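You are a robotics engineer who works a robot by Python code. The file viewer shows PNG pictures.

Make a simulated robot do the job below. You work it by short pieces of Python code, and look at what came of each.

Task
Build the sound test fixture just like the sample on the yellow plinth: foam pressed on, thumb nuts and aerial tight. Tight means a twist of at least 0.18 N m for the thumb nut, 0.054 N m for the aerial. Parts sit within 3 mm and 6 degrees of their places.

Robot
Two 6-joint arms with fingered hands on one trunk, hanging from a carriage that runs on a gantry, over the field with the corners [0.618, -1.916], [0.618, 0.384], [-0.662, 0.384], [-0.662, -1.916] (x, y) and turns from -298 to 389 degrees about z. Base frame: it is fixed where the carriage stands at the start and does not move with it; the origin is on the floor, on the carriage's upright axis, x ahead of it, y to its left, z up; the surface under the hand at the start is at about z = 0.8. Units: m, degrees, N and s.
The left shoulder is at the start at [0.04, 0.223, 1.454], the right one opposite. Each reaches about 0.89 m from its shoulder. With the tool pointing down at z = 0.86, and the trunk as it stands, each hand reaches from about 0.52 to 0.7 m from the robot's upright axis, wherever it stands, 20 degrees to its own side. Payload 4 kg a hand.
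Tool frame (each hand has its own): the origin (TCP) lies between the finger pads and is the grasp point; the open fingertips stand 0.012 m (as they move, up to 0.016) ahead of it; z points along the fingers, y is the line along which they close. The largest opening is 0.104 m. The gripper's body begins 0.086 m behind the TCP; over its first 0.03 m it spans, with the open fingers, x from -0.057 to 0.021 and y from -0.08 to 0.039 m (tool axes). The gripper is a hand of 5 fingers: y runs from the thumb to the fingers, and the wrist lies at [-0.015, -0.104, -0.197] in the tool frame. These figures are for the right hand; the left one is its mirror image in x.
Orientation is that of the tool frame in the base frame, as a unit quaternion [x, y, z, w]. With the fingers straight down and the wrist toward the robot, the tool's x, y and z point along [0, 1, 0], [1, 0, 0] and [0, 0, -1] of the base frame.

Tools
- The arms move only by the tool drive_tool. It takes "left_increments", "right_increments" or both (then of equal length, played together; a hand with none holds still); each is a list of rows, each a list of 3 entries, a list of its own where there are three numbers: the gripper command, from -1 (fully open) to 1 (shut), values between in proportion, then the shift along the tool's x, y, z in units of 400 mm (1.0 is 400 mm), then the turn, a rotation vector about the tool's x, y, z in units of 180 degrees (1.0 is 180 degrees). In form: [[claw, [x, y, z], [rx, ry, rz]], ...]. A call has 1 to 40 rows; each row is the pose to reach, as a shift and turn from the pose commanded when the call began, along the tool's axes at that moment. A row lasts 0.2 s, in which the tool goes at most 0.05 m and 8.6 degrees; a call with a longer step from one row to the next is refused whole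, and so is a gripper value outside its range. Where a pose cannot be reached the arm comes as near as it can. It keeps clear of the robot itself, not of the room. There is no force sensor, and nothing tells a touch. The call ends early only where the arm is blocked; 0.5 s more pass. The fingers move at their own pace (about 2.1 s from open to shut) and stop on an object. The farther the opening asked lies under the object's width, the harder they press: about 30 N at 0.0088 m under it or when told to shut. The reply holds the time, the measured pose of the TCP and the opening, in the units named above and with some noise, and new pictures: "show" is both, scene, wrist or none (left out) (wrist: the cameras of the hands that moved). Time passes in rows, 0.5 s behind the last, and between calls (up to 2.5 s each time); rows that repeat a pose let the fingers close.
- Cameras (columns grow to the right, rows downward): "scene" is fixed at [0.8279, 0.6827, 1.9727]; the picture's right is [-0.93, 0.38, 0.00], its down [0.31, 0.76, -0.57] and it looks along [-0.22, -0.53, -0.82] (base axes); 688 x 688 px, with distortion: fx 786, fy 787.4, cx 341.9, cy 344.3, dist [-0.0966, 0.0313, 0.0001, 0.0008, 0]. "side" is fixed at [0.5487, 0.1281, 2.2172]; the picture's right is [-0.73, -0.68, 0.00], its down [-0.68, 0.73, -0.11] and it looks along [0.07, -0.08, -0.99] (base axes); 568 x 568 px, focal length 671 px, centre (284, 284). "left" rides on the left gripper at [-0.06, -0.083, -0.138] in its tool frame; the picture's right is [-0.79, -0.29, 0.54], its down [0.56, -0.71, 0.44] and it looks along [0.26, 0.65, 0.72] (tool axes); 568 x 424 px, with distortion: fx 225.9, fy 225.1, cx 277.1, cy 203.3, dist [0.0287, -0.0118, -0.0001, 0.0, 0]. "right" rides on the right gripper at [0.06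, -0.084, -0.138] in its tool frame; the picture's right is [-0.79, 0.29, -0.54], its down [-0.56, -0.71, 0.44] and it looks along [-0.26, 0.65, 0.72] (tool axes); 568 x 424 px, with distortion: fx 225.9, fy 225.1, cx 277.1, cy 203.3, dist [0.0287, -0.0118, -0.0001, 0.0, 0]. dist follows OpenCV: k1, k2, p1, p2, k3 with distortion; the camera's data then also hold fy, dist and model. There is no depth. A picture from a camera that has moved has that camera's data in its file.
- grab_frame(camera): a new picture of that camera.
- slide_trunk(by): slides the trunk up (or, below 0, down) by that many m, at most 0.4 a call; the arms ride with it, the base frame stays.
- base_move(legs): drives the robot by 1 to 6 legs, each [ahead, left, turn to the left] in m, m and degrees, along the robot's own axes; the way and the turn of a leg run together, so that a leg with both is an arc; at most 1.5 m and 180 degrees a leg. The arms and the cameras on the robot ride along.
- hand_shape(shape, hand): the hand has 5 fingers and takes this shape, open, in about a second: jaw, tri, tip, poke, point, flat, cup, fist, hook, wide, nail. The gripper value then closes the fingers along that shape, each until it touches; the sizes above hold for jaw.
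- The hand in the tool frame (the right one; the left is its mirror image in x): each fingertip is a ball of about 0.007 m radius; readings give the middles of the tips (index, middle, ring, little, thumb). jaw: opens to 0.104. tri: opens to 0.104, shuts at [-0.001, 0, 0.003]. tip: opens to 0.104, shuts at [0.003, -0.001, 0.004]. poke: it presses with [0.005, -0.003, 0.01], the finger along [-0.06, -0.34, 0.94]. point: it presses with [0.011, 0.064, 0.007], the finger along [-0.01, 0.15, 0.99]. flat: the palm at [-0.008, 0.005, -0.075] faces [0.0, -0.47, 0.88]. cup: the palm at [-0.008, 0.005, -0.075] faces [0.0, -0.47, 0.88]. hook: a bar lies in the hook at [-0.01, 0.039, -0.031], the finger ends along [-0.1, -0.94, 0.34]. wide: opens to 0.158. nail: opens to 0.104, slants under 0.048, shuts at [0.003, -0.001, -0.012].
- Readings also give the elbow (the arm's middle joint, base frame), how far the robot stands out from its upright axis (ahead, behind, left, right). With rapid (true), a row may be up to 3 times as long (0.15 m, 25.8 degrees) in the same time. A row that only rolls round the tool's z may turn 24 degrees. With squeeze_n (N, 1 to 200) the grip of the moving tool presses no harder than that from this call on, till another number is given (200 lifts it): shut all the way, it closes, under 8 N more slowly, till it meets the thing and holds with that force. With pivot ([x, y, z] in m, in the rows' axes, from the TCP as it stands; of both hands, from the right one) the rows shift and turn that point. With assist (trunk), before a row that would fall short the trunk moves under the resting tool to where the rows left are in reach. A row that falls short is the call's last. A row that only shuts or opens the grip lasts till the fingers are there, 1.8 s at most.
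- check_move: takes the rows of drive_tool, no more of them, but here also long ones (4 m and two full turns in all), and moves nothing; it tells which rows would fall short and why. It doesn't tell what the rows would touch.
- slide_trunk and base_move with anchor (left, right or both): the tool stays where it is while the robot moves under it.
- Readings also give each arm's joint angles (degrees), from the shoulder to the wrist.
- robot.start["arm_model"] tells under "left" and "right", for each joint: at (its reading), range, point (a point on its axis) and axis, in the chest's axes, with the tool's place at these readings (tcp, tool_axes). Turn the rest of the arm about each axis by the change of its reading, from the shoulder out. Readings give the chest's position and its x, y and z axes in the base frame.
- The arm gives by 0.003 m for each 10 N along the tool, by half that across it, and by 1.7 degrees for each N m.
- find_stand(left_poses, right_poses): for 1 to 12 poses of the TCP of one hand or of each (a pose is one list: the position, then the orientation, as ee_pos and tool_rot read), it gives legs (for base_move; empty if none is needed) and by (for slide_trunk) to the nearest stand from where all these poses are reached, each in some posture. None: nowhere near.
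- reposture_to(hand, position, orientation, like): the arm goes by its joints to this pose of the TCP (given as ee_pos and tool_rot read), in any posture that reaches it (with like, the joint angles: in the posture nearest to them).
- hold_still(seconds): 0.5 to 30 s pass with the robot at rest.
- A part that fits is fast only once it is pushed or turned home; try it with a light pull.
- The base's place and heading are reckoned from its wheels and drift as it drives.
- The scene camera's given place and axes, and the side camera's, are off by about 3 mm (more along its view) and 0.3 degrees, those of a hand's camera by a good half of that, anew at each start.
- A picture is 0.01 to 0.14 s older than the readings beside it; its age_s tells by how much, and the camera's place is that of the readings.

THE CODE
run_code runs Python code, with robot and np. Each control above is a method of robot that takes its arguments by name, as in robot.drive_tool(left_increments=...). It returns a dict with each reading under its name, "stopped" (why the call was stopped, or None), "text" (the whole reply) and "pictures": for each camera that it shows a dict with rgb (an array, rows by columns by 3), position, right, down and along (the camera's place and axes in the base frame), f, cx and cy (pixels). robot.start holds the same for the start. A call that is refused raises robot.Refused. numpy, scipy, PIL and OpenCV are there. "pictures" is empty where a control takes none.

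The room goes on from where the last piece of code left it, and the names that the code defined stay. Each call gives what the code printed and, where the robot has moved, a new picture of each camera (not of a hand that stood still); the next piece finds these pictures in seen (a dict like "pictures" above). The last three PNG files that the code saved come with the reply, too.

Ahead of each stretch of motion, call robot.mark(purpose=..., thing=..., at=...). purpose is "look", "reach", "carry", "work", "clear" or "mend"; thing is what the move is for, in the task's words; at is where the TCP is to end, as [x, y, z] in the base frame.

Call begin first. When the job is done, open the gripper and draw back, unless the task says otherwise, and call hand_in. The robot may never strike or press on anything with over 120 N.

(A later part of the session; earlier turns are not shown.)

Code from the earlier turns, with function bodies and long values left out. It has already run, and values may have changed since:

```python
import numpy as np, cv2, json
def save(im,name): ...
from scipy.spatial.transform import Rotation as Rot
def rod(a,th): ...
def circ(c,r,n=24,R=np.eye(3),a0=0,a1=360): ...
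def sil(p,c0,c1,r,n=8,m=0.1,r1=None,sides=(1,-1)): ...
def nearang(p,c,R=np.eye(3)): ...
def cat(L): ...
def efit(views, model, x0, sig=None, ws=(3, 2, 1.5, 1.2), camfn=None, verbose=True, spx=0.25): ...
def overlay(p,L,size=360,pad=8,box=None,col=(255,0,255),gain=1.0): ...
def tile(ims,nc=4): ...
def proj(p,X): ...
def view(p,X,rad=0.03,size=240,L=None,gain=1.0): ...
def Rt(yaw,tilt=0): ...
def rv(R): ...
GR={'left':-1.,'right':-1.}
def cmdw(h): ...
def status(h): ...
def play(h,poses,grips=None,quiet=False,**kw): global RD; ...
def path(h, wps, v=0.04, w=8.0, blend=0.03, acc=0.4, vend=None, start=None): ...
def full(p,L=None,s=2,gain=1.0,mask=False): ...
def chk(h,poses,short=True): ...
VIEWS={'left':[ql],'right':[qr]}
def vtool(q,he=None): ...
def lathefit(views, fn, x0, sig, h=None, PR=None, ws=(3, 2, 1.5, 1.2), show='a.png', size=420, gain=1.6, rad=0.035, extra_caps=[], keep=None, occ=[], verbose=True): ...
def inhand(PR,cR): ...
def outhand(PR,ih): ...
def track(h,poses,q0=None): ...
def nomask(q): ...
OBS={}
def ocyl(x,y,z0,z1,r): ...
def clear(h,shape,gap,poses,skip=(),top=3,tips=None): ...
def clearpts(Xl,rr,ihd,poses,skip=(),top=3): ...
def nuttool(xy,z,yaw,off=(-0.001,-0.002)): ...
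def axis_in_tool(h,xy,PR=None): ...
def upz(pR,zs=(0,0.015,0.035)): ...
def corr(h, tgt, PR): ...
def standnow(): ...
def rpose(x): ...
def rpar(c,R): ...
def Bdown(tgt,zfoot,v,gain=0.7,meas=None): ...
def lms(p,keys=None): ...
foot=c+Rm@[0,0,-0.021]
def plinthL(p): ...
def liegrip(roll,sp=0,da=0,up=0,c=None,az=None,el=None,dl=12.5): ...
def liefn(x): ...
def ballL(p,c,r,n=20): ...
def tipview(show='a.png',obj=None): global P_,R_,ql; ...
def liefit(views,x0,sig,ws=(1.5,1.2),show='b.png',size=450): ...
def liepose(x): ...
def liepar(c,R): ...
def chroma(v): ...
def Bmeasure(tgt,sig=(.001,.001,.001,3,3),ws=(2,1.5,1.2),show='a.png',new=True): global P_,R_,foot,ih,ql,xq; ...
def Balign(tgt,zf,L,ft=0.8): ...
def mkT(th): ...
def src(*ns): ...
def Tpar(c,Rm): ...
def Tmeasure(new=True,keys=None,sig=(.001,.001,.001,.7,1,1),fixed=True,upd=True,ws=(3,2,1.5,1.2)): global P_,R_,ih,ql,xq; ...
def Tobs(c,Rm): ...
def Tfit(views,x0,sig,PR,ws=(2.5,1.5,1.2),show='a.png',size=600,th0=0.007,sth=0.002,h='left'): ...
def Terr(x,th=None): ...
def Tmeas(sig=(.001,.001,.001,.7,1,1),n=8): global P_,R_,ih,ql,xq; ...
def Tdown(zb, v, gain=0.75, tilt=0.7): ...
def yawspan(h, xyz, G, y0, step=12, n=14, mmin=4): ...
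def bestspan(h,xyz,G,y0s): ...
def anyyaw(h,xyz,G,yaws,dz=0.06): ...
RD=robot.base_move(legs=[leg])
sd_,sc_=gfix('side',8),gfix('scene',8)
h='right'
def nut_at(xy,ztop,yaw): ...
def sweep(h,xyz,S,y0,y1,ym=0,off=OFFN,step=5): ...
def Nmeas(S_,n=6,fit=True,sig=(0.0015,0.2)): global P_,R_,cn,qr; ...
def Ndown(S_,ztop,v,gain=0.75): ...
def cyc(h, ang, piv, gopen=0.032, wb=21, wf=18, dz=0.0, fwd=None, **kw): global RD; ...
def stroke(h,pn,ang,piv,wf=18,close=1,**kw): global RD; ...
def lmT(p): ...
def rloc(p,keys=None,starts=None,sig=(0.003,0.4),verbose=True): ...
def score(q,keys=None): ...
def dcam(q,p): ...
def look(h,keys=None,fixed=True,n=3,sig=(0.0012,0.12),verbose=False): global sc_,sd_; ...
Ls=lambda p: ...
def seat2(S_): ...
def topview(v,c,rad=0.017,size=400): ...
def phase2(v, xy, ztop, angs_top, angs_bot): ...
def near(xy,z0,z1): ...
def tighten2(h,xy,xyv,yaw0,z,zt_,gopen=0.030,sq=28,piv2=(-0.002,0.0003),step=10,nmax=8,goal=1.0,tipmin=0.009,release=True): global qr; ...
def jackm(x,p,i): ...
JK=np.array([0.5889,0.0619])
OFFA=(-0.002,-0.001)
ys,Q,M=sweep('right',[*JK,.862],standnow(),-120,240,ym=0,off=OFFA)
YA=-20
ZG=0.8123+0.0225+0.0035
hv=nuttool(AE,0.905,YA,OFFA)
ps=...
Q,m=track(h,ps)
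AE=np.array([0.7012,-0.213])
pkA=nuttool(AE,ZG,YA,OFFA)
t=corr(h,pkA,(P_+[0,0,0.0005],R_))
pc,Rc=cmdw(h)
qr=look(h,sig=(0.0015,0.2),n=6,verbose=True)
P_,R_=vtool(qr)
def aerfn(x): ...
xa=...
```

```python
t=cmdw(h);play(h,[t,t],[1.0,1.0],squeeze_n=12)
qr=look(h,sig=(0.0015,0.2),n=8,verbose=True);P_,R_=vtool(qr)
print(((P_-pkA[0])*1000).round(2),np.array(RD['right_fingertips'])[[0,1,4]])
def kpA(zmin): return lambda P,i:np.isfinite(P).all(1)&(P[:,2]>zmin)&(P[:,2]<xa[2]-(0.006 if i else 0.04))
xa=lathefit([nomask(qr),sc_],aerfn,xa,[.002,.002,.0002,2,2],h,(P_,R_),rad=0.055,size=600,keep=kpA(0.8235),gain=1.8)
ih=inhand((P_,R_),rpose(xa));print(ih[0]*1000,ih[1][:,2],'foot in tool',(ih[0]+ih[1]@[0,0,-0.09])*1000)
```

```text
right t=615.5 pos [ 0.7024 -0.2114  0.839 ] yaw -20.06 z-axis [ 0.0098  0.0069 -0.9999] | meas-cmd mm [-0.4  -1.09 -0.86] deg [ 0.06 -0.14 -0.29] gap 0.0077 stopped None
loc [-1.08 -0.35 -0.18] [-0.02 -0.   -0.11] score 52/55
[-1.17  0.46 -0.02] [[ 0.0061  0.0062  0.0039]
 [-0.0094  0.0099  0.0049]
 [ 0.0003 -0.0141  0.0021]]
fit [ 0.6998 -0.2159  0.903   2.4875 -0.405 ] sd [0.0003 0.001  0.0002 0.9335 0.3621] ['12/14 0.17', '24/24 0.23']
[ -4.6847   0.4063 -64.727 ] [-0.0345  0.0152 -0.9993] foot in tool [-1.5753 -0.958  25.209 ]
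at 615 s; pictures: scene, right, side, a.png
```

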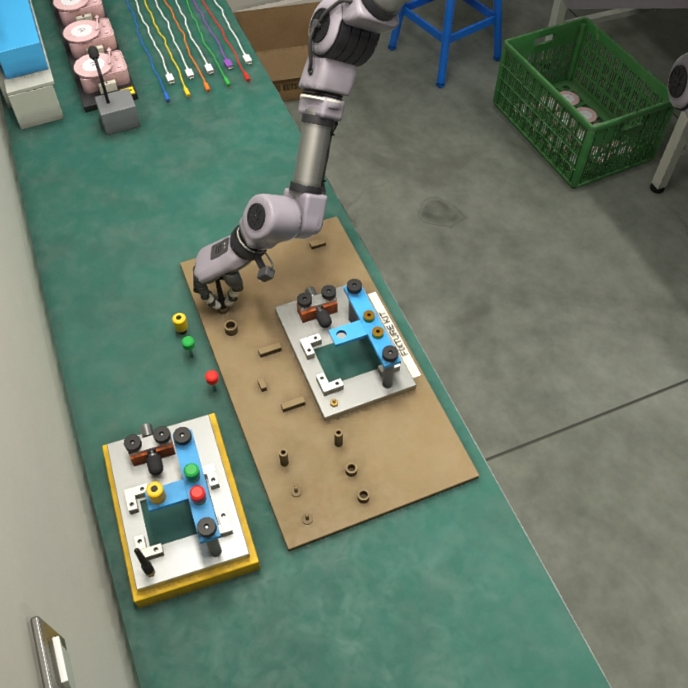

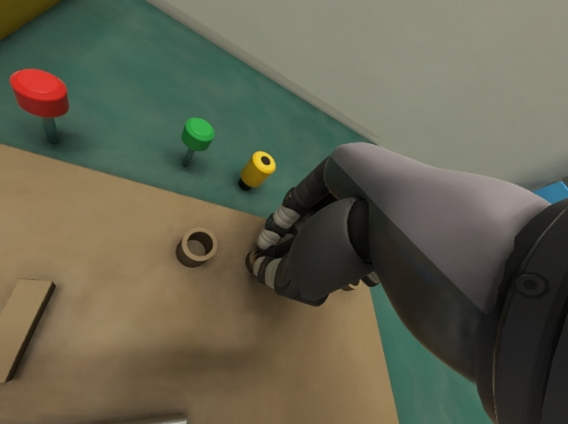

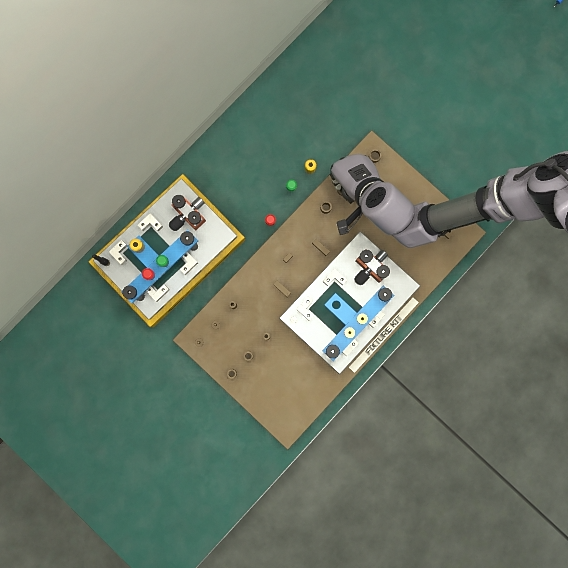

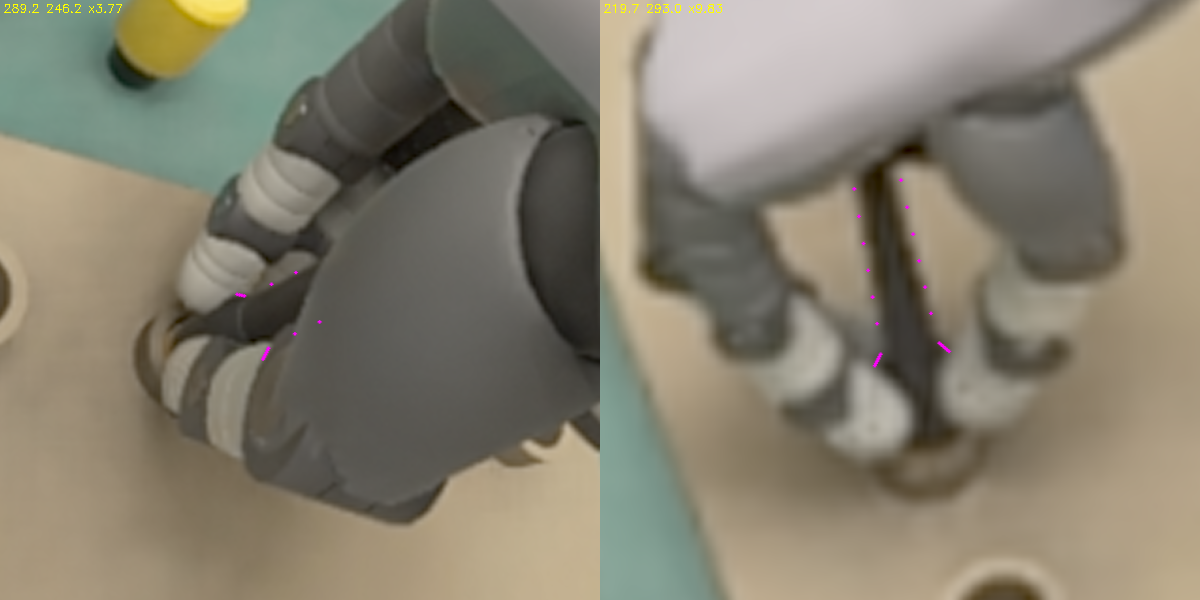

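```python
OBS.pop('aer');OBS.pop('aerb');OBS['h_aer']=ocyl(AE[0],AE[1],0.81,0.821,0.0115)
ih=(np.array([-0.0035,-0.0002,-0.0647]),np.diag([1.,-1,-1])@rod([1,0,0],0))
ih=(ih[0],Rot.from_rotvec(np.cross([0,0,-1.],[-0.017,0.008,-1.])).as_matrix()@np.diag([1.,-1,-1]))
ZJ=0.8425
def aer_at(xy,zfoot,yaw,R=None):
    R=Rt(yaw) if R is None else R;return np.r_[xy[:2],zfoot]-R@(ih[0]+ih[1]@[0,0,-0.09]),R
hv=aer_at(JK,ZJ+0.007,-12);pc,Rc=cmdw(h)
robot.mark(purpose='carry',thing='aerial',at=[float(a) for a in aer_at(JK,0.838,-12)[0]])
ps=path(h,[(pc+[0,0,0.024],Rc),(pc+[-0.012,0.04,0.052],Rc),(np.array([0.645,0.01,0.893]),Rt(-14)),(hv[0]+[0.008,-0.002,0.014],hv[1]),hv],v=0.024,w=6,blend=0.015,acc=0.25)
print(len(ps),clear(h,'tri',0.014,ps[2:],top=4),clearpts([[0,0,-0.083],[0,0,-0.06]],0.0075,ih,ps[3:-2]));Q,m=track(h,ps);print(m.round(0),Q[-1].round(0));t=chk(h,ps);print(t[:60])
assert t.startswith('every') and clear(h,'tri',0.014,ps[2:],top=1)[0][1]>8 and m.min()>5
play(h,ps)
qr=look(h,sig=(0.002,0.3),n=10,verbose=True);P_,R_=vtool(qr)
print(((P_-cmdw(h)[0])*1000).round(2),rv(R_@cmdw(h)[1].T).round(2),np.array(RD['right_fingertips'])[[0,1,4]])
save(full(qr,lms(qr),s=2,gain=1.3),'b.png')
X=np.r_[JK,0.865]
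save(tile([view(v,X,0.045,700,None,1.8) for v in(qr,sc_)],2),'a.png')
```

```text
18 [('T2', 17.2, 'lit1'), ('Tfla', 21.0, 'mid0'), ('Tflb', 21.0, 'mid0'), ('jack', 22.4, 'idx0')] [('jack', 18.7), ('Tfla', 20.4), ('Tflb', 20.4)]
[21. 23. 26. 28. 29. 29. 29. 29. 29. 29. 28. 27. 27. 26. 24. 23. 21. 21.] [ -4.  10.   0.  73. -29. -68.  95.]
every row is in reach
right fingertips at the last pose, as 
right t=619.5 pos [0.5896 0.0641 0.8747] yaw -12.04 z-axis [-0.0041  0.0019 -1.    ] | meas-cmd mm [-0.57  0.43 -0.03] deg [ 0.11  0.23 -0.04] gap 0.0081 stopped None
loc [1.27 0.44 0.21] [-0.    0.11  0.12] score 141/232
[-0.28  0.22 -0.56] [0.07 0.25 0.11] [[ 0.0061  0.0062  0.0039]
 [-0.0094  0.0099  0.0049]
 [ 0.0003 -0.0141  0.0021]]
at 620 s; pictures: scene, right, side, b.png, a.png
```

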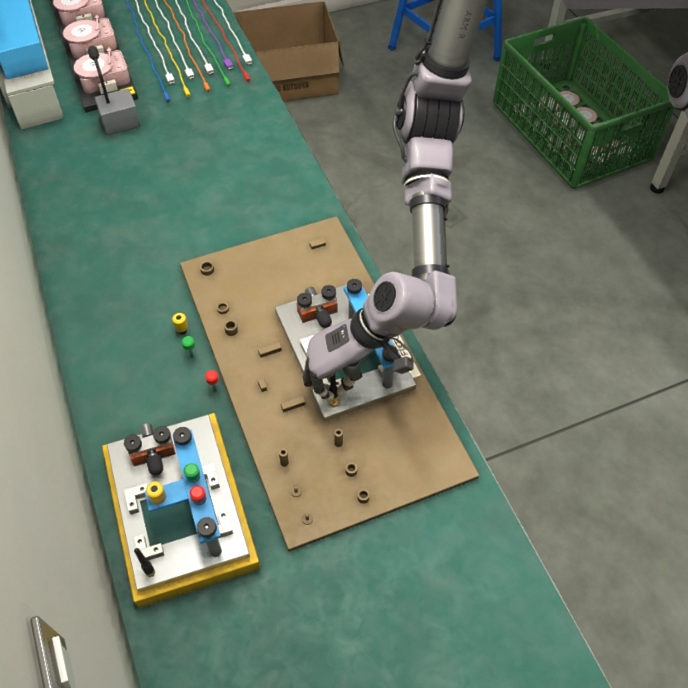

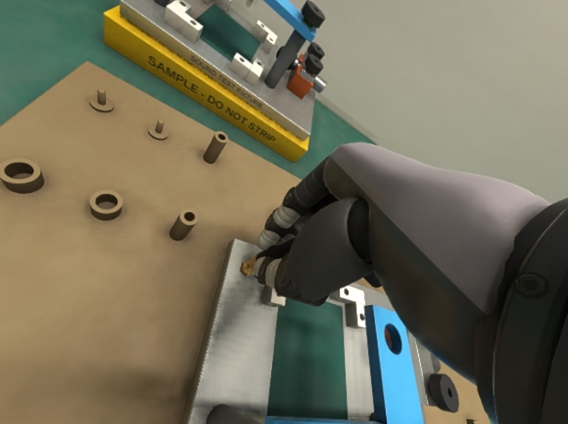

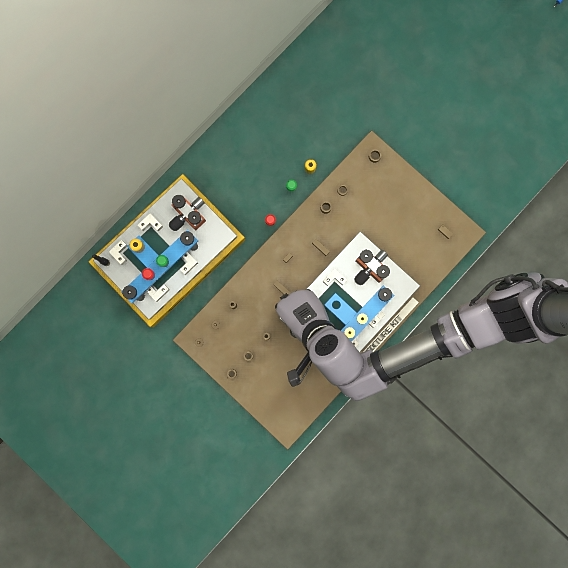

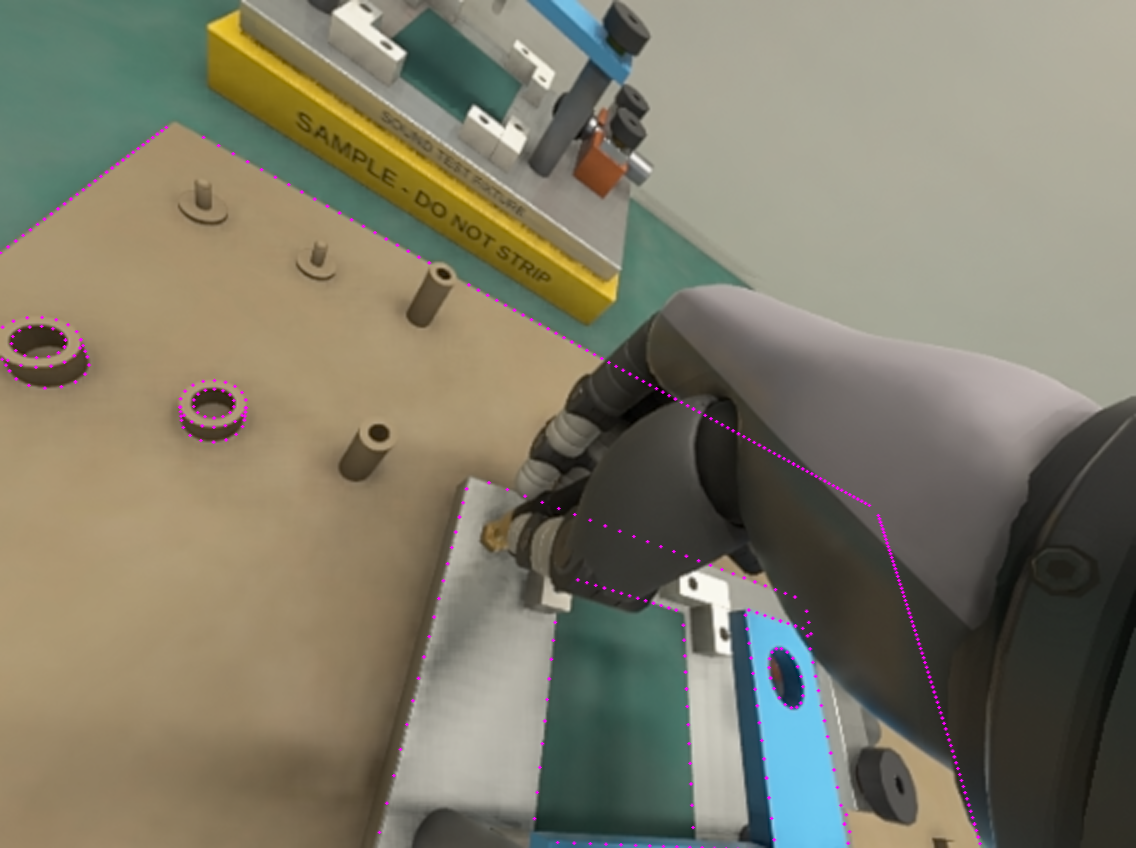

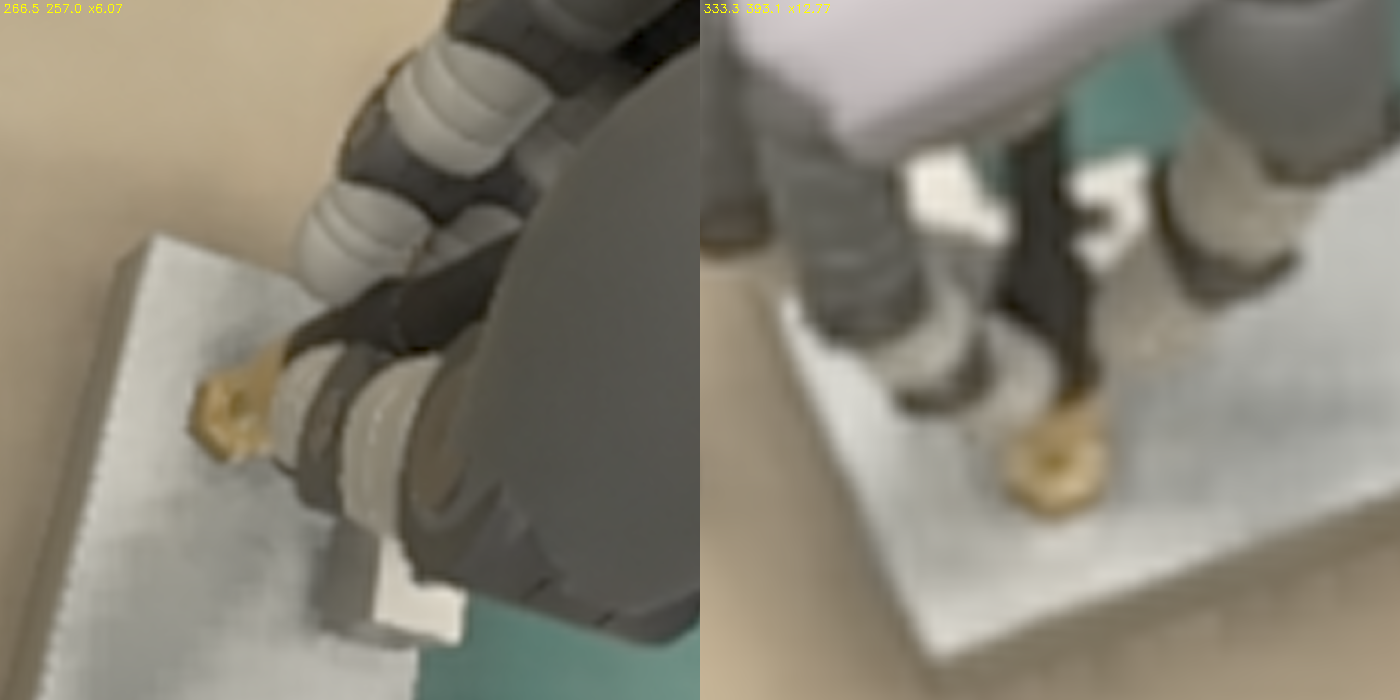

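```python
qr=look(h,sig=(0.002,0.3),n=16,verbose=True);P_,R_=vtool(qr)
AP=[(-0.090,-0.0815,0.0066,0.0066),(-0.0815,-0.062,0.0072,0.0073),(-0.062,-0.058,0.0073,0.0052),(-0.058,-0.005,0.0052,0.0041),(-0.005,0,0.0041,0.0016)]
def aerpts(p,c,R,dr=0.):
    L=[];tag=[]
    for (z0,z1,r0,r1),n in zip(AP[:4],(5,10,3,24)):
        for s in(1,-1):
            a=sil(p,c+R@[0,0,z0],c+R@[0,0,z1],r0+dr,n,0.08,r1=r1+dr,sides=(s,));L+=a;tag+=[(s,z) for z in z0+(z1-z0)*np.linspace(.08,.92,n)]
    a0=nearang(p,c,R)
    for z,r in((-0.090,0.0066),(-0.0815,0.0072),(-0.058,0.0052)):
        L.append(circ(c+R@[0,0,z],r+dr,11,R,a0=a0-75,a1=a0+75));tag+=[(10+k,z) for k in range(11)]
    return (*cat(L),np.array(tag))
c,Rm=outhand((P_,R_),ih)
def showA(c,Rm,sel=None,name='a.png'):
    ims=[]
    for i,v in enumerate((qr,sc_)):
        Pw,Tw,tg=aerpts(v,c,Rm);s=slice(None) if sel is None else sel[i]
        ims.append(view(v,c+Rm@[0,0,-0.066],0.036,800,[(Pw[s],Tw[s])],1.9))
    save(tile(ims,2),name)
showA(c,Rm)
for v in(qr,sc_):
    Pw,Tw,tg=aerpts(v,c,Rm);uv=proj(v,Pw);print([(tg[k].round(4).tolist(),uv[k].round(0).tolist()) for k in(0,5,len(tg)-33,len(tg)-23)])
```

```text
loc [1.28 0.44 0.21] [-0.    0.11  0.12] score 141/232
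[([1.0, -0.0893], [260.0, 270.0]), ([-1.0, -0.0893], [253.0, 255.0]), ([10.0, -0.09], [251.0, 256.0]), ([20.0, -0.09], [258.0, 271.0])]
[([1.0, -0.0893], [338.0, 398.0]), ([-1.0, -0.0893], [330.0, 398.0]), ([10.0, -0.09], [330.0, 399.0]), ([20.0, -0.09], [337.0, 399.0])]
at 620 s; pictures: a.png
```

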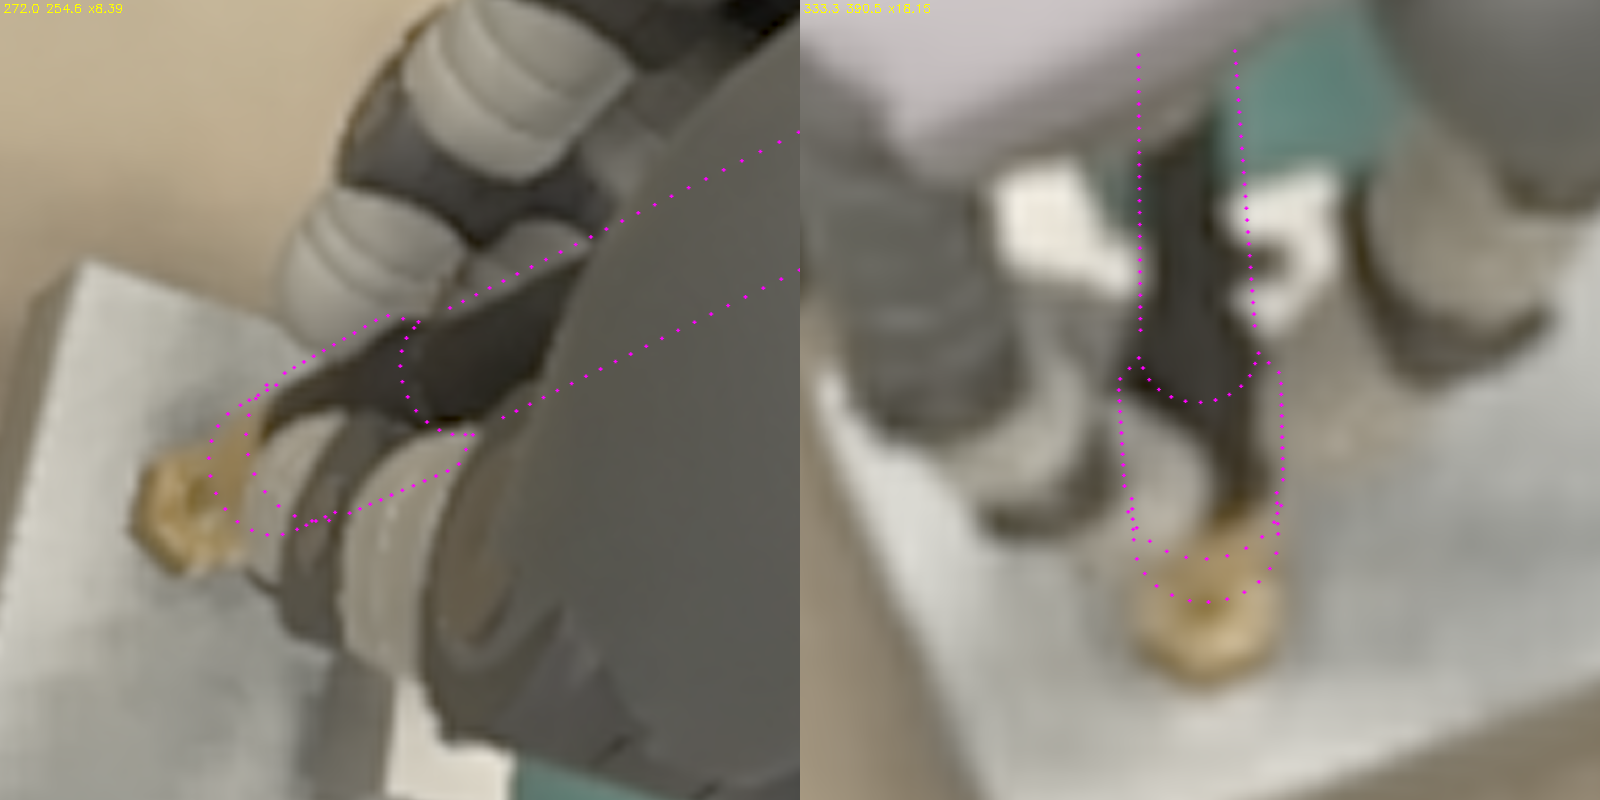

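```python
def selA(i,tg,low=-0.087):
    s,z=tg.T
    if i==0: return ((s==-1)&(z>low)&(z<-0.041)&~((z>-0.0625)&(z<-0.055)))|((s>=10)&(s<=13)&(np.abs(z+0.0815)<1e-4))|((s>=10)&(s<=19)&(np.abs(z+0.058)<1e-4))
    return ((s==-1)&(z>-0.052)&(z<-0.036))|((s==1)&(z>-0.057)&(z<-0.016))|((s==1)&(z>low)&(z<-0.076))|((s>=15)&(s<=19)&(np.abs(z+0.0815)<1e-4))
def Afit(x0,sig=(.001,.001,.001,2,2,.001,.001),ws=(2.5,1.5,1.2),low=-0.087,views=None,verbose=True):
    # x: axis point at the grip level (-0.0675), tilts, offsets of the two rims
    views=views or [nomask(qr),sc_]
    def cR(x): c,R=rpose(x);return c+R@[0,0,0.0675],R
    def md(x,p,i):
        c,R=cR(x);Pw,Tw,tg=aerpts(p,c,R);s=selA(i,tg,low);Pw=Pw+R[:,2]*((tg[:,0]>=10)*np.where(np.abs(tg[:,1]+0.0815)<1e-4,x[5],x[6]))[:,None];return [(Pw[s],Tw[s])]
    x=efit(views,md,x0,sig,ws=ws,verbose=verbose);c,R=cR(x)
    save(tile([view(v,c+R@[0,0,-0.066],0.036,800,md(x,v,i),1.9) for i,v in enumerate(views)],2),'a.png')
    return x,c,R
c,Rm=outhand((P_,R_),ih)
x0=np.r_[rpar(c+Rm@[0,0,-0.0675],Rm),0.0015,0]
for s_z in(0.0002,0.001):
    x,c2,R2=Afit(x0,sig=(.001,.001,s_z,3,3,.001,.001));ih2=inhand((P_,R_),(c2,R2))
    print('grip pt in tool',((ih2[0]+ih2[1]@[0,0,-0.0675])*1000).round(2),'tilt',x[3:5].round(2),'foot-jack',((c2+R2@[0,0,-0.09]-np.r_[JK,ZJ])*1000).round(2),x[5:]*1000)
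```

```text
fit [0.5887 0.0602 0.8714 1.6822 0.931  0.0007 0.0004] sd [0.0001 0.0001 0.0002 0.3544 0.2427 0.0005 0.0004] ['25/34 0.14', '36/40 0.12']
grip pt in tool [-3.8  -0.41  2.81] tilt [1.68 0.93] foot-jack [-0.53 -1.01  6.43] [0.7447 0.4031]
fit [0.5887 0.0602 0.8711 1.5933 0.9068 0.0008 0.0005] sd [0.0001 0.0001 0.0006 0.3565 0.2426 0.0007 0.0007] ['26/34 0.11', '36/40 0.15']
grip pt in tool [-3.81 -0.39  3.11] tilt [1.59 0.91] foot-jack [-0.51 -1.06  6.12] [0.8033 0.5299]
at 620 s; pictures: a.png
```

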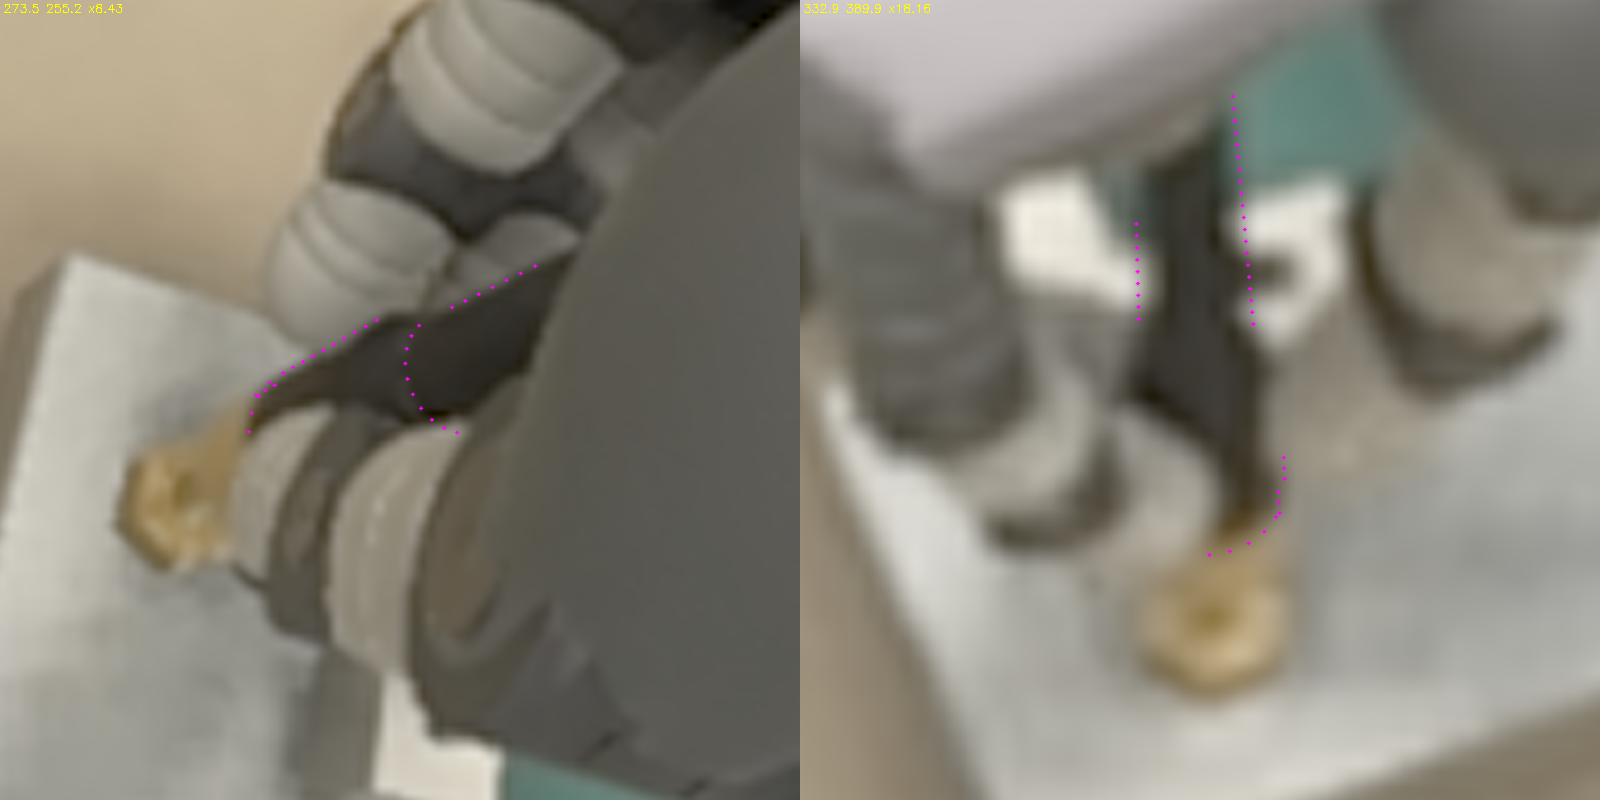

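```python
x,c2,R2=Afit(x0,sig=(.001,.001,.0004,3,3,.001,.001));ih=inhand((P_,R_),(c2,R2));xr=x[5:].copy()
TJ=np.r_[JK,ZJ]
def Ameas(tgt=TJ,n=10,sig=(.0006,.0006,.0002,.7,.7,.0001,.0001),low=-0.087,fit=True):
    global qr,P_,R_,ih,foot
    qr=look('right',sig=(0.002,0.3),n=n);P_,R_=vtool(qr);c,Rm=outhand((P_,R_),ih);f0=c+Rm@[0,0,-0.09]
    if fit:
        x,c2,R2=Afit(np.r_[rpar(c+Rm@[0,0,-0.0675],Rm),xr],sig=sig,ws=(2,1.5,1.2),low=low,verbose=False);ih=inhand((P_,R_),(c2,R2))
    else: c2,R2=c,Rm
    foot=c2+R2@[0,0,-0.09]
    print('foot-jack',((foot-tgt)*1000).round(2),'(pred',((f0-tgt)*1000).round(2),') tilt',rpar(c2,R2)[3:].round(2),'pos-cmd',((P_-cmdw('right')[0])*1000).round(1),np.array(RD['right_fingertips'])[[0,1,4]][:,:2].ravel()*1000)
Balign(TJ,0.002,0.09,ft=0.9);Ameas()
```

```text
fit [0.5887 0.0602 0.8713 1.6608 0.9265 0.0008 0.0004] sd [0.0001 0.0001 0.0004 0.3549 0.2427 0.0006 0.0005] ['26/34 0.13', '36/40 0.12']
corr [ 0.2  1.7 -4.4] [-1.5 -0.8 -0. ]
foot-jack [ 0.41 -0.15  2.07] (pred [ 0.37 -0.07  2.09] ) tilt [ 0.27 -0.17] pos-cmd [-0.   0.1 -0.5] [  6.1   6.2  -9.4   9.9   0.3 -14.1]
at 621 s; pictures: scene, right, side, a.png
```

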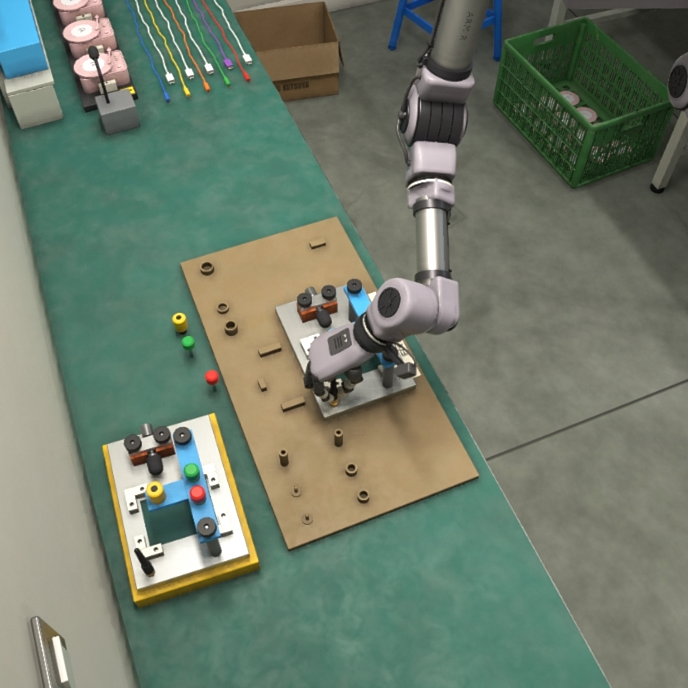

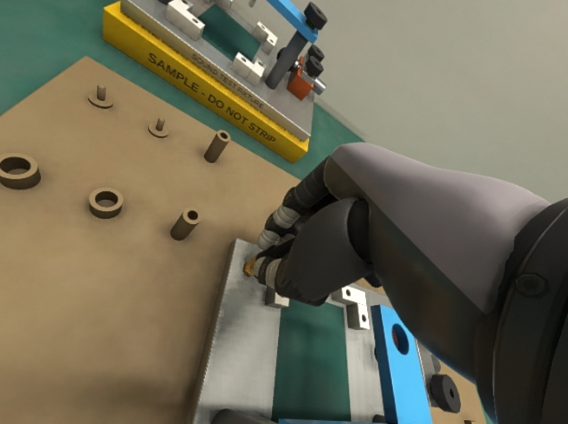

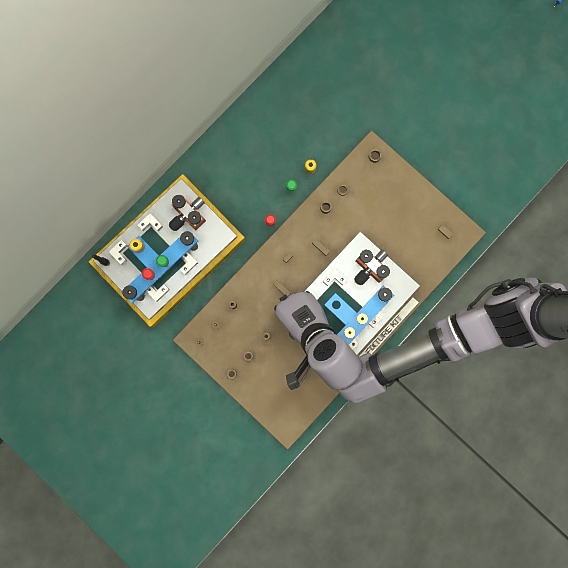

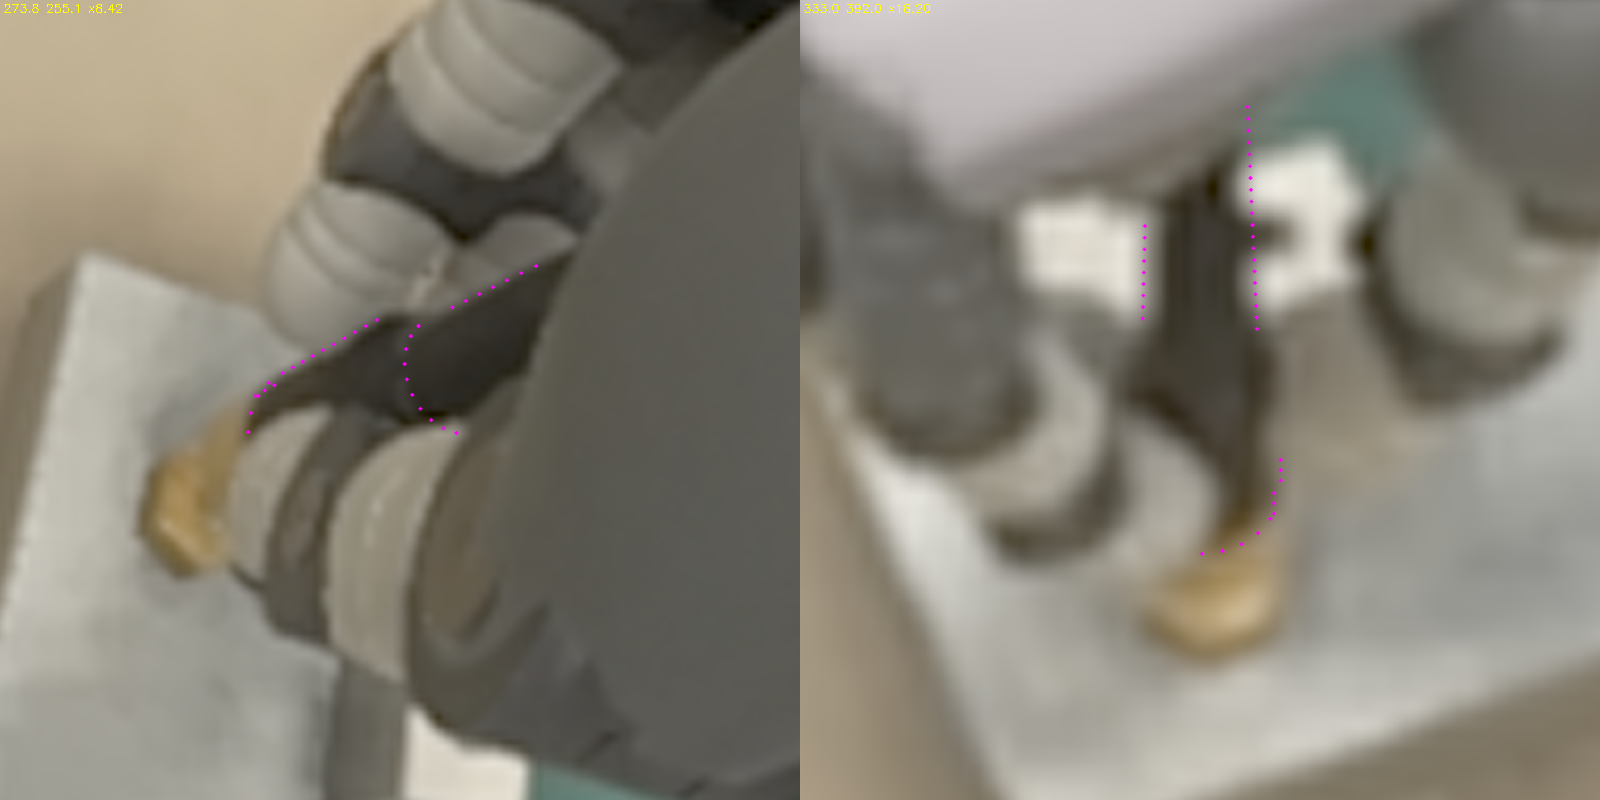

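```python
lag=Bdown(TJ,-0.0025,0.0015,gain=0.7,meas=lambda t:Ameas(t,low=-0.084));status(h)
```

```text
foot-jack [ 1.28 -0.64 -3.1 ] (pred [ 0.48  0.28 -3.15] ) tilt [0.19 1.42] pos-cmd [ 0.3  0.5 -1.1] [  5.7   3.2  -9.6   9.3   0.2 -10.9]
lag -0.6 mm
right t=622.2 pos [0.5898 0.0648 0.8644] yaw -12.02 z-axis [ 0.0158 -0.0258 -0.9995] | meas-cmd mm [-0.24 -0.66 -1.33] deg [ 0.01 -0.07 -0.03] gap 0.0071 stopped None
at 622 s; pictures: scene, right, side, a.png
```

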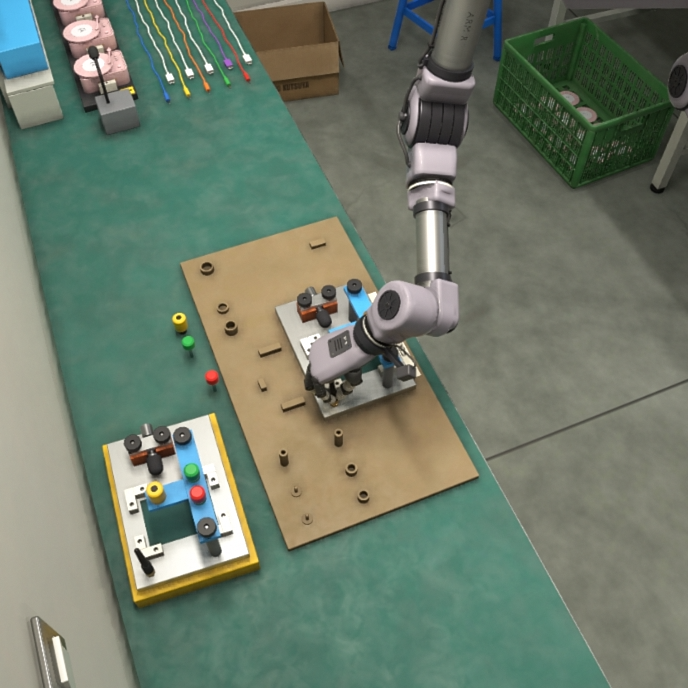

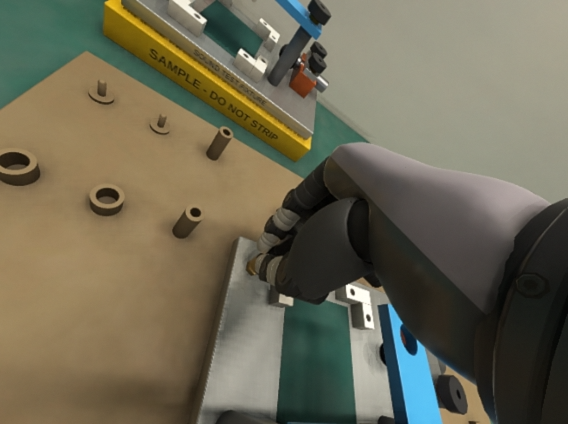

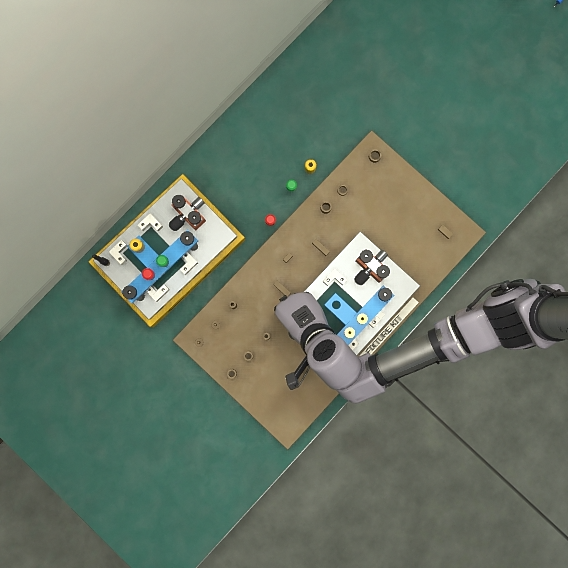

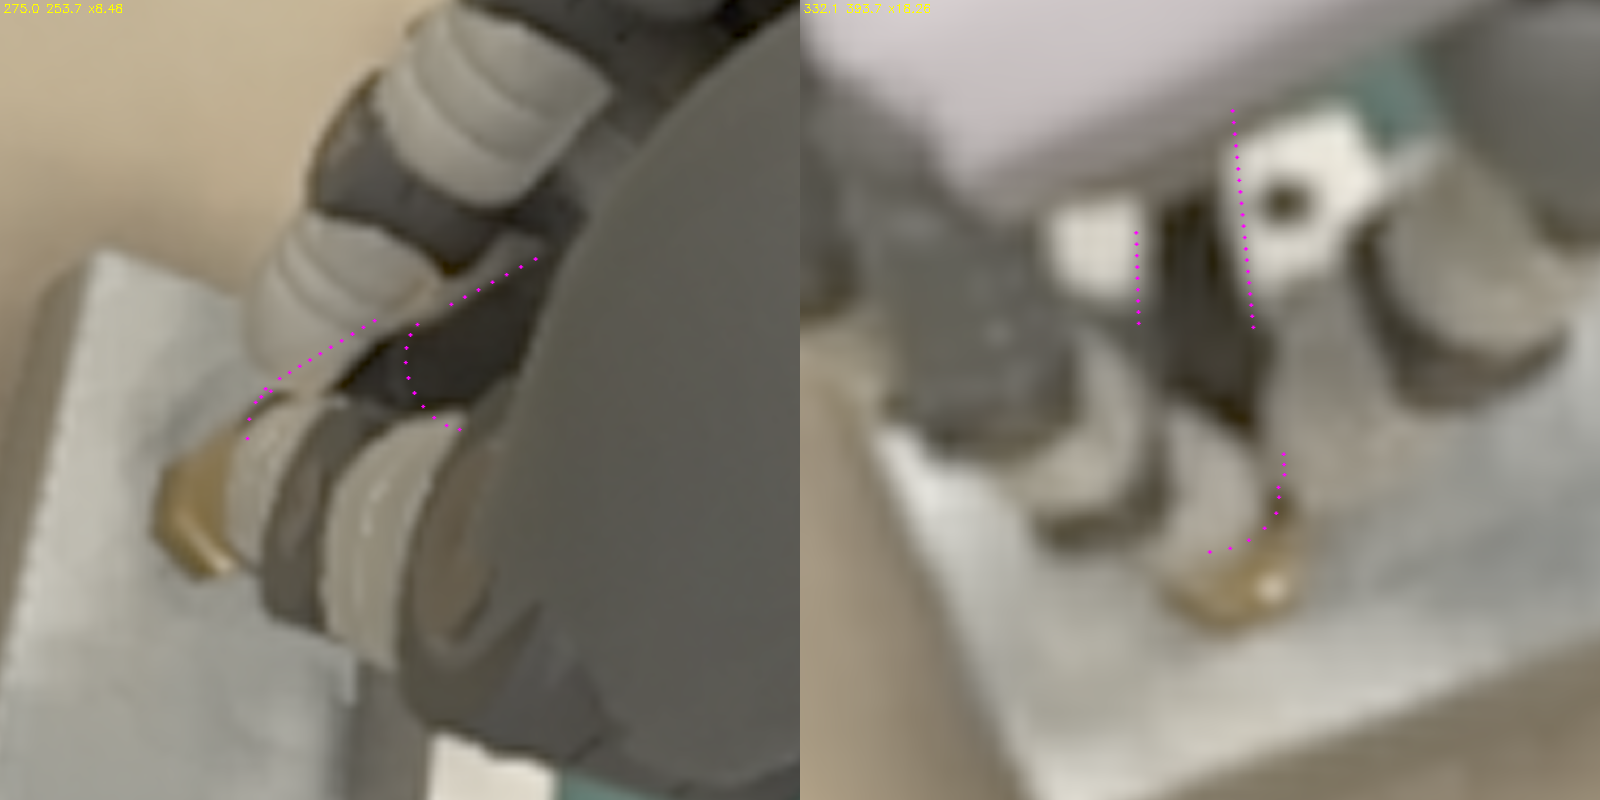

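```python
qprev=VIEWS['right'][-2]
qr=look(h,sig=(0.002,0.3),n=24,verbose=True);P_,R_=vtool(qr)
print(RD['right_fingertips'])
def enh(p,box,size,lo,hi,g=1.0):
    p2=dict(p,f32=np.clip((p['f32']-lo)/(hi-lo),0,1)*255);return overlay(p2,[],size,box=box,gain=g)
save(np.vstack([np.hstack([enh(v,(272,254,34),700,0,90,1.3) for v in(qprev,qr)]),np.hstack([enh(v,(272,254,34),700,0,220,1.3) for v in(qprev,qr)])]),'a.png')
save(np.hstack([view(sc_,np.r_[JK,0.86],0.04,800,None,1.6),view(sd_,np.r_[JK,0.86],0.06,800,None,1.2)]),'b.png')
```

```text
loc [ 0.1  -0.09 -0.27] [0.03 0.15 0.01] score 130/202
[[0.0057, 0.0032, 0.0024], [-0.0096, 0.0093, 0.0029], [-0.0273, -0.0053, -0.066], [-0.0428, -0.0063, -0.0712], [0.0002, -0.0109, 0.0025]]
at 622 s; pictures: a.png, b.png
```

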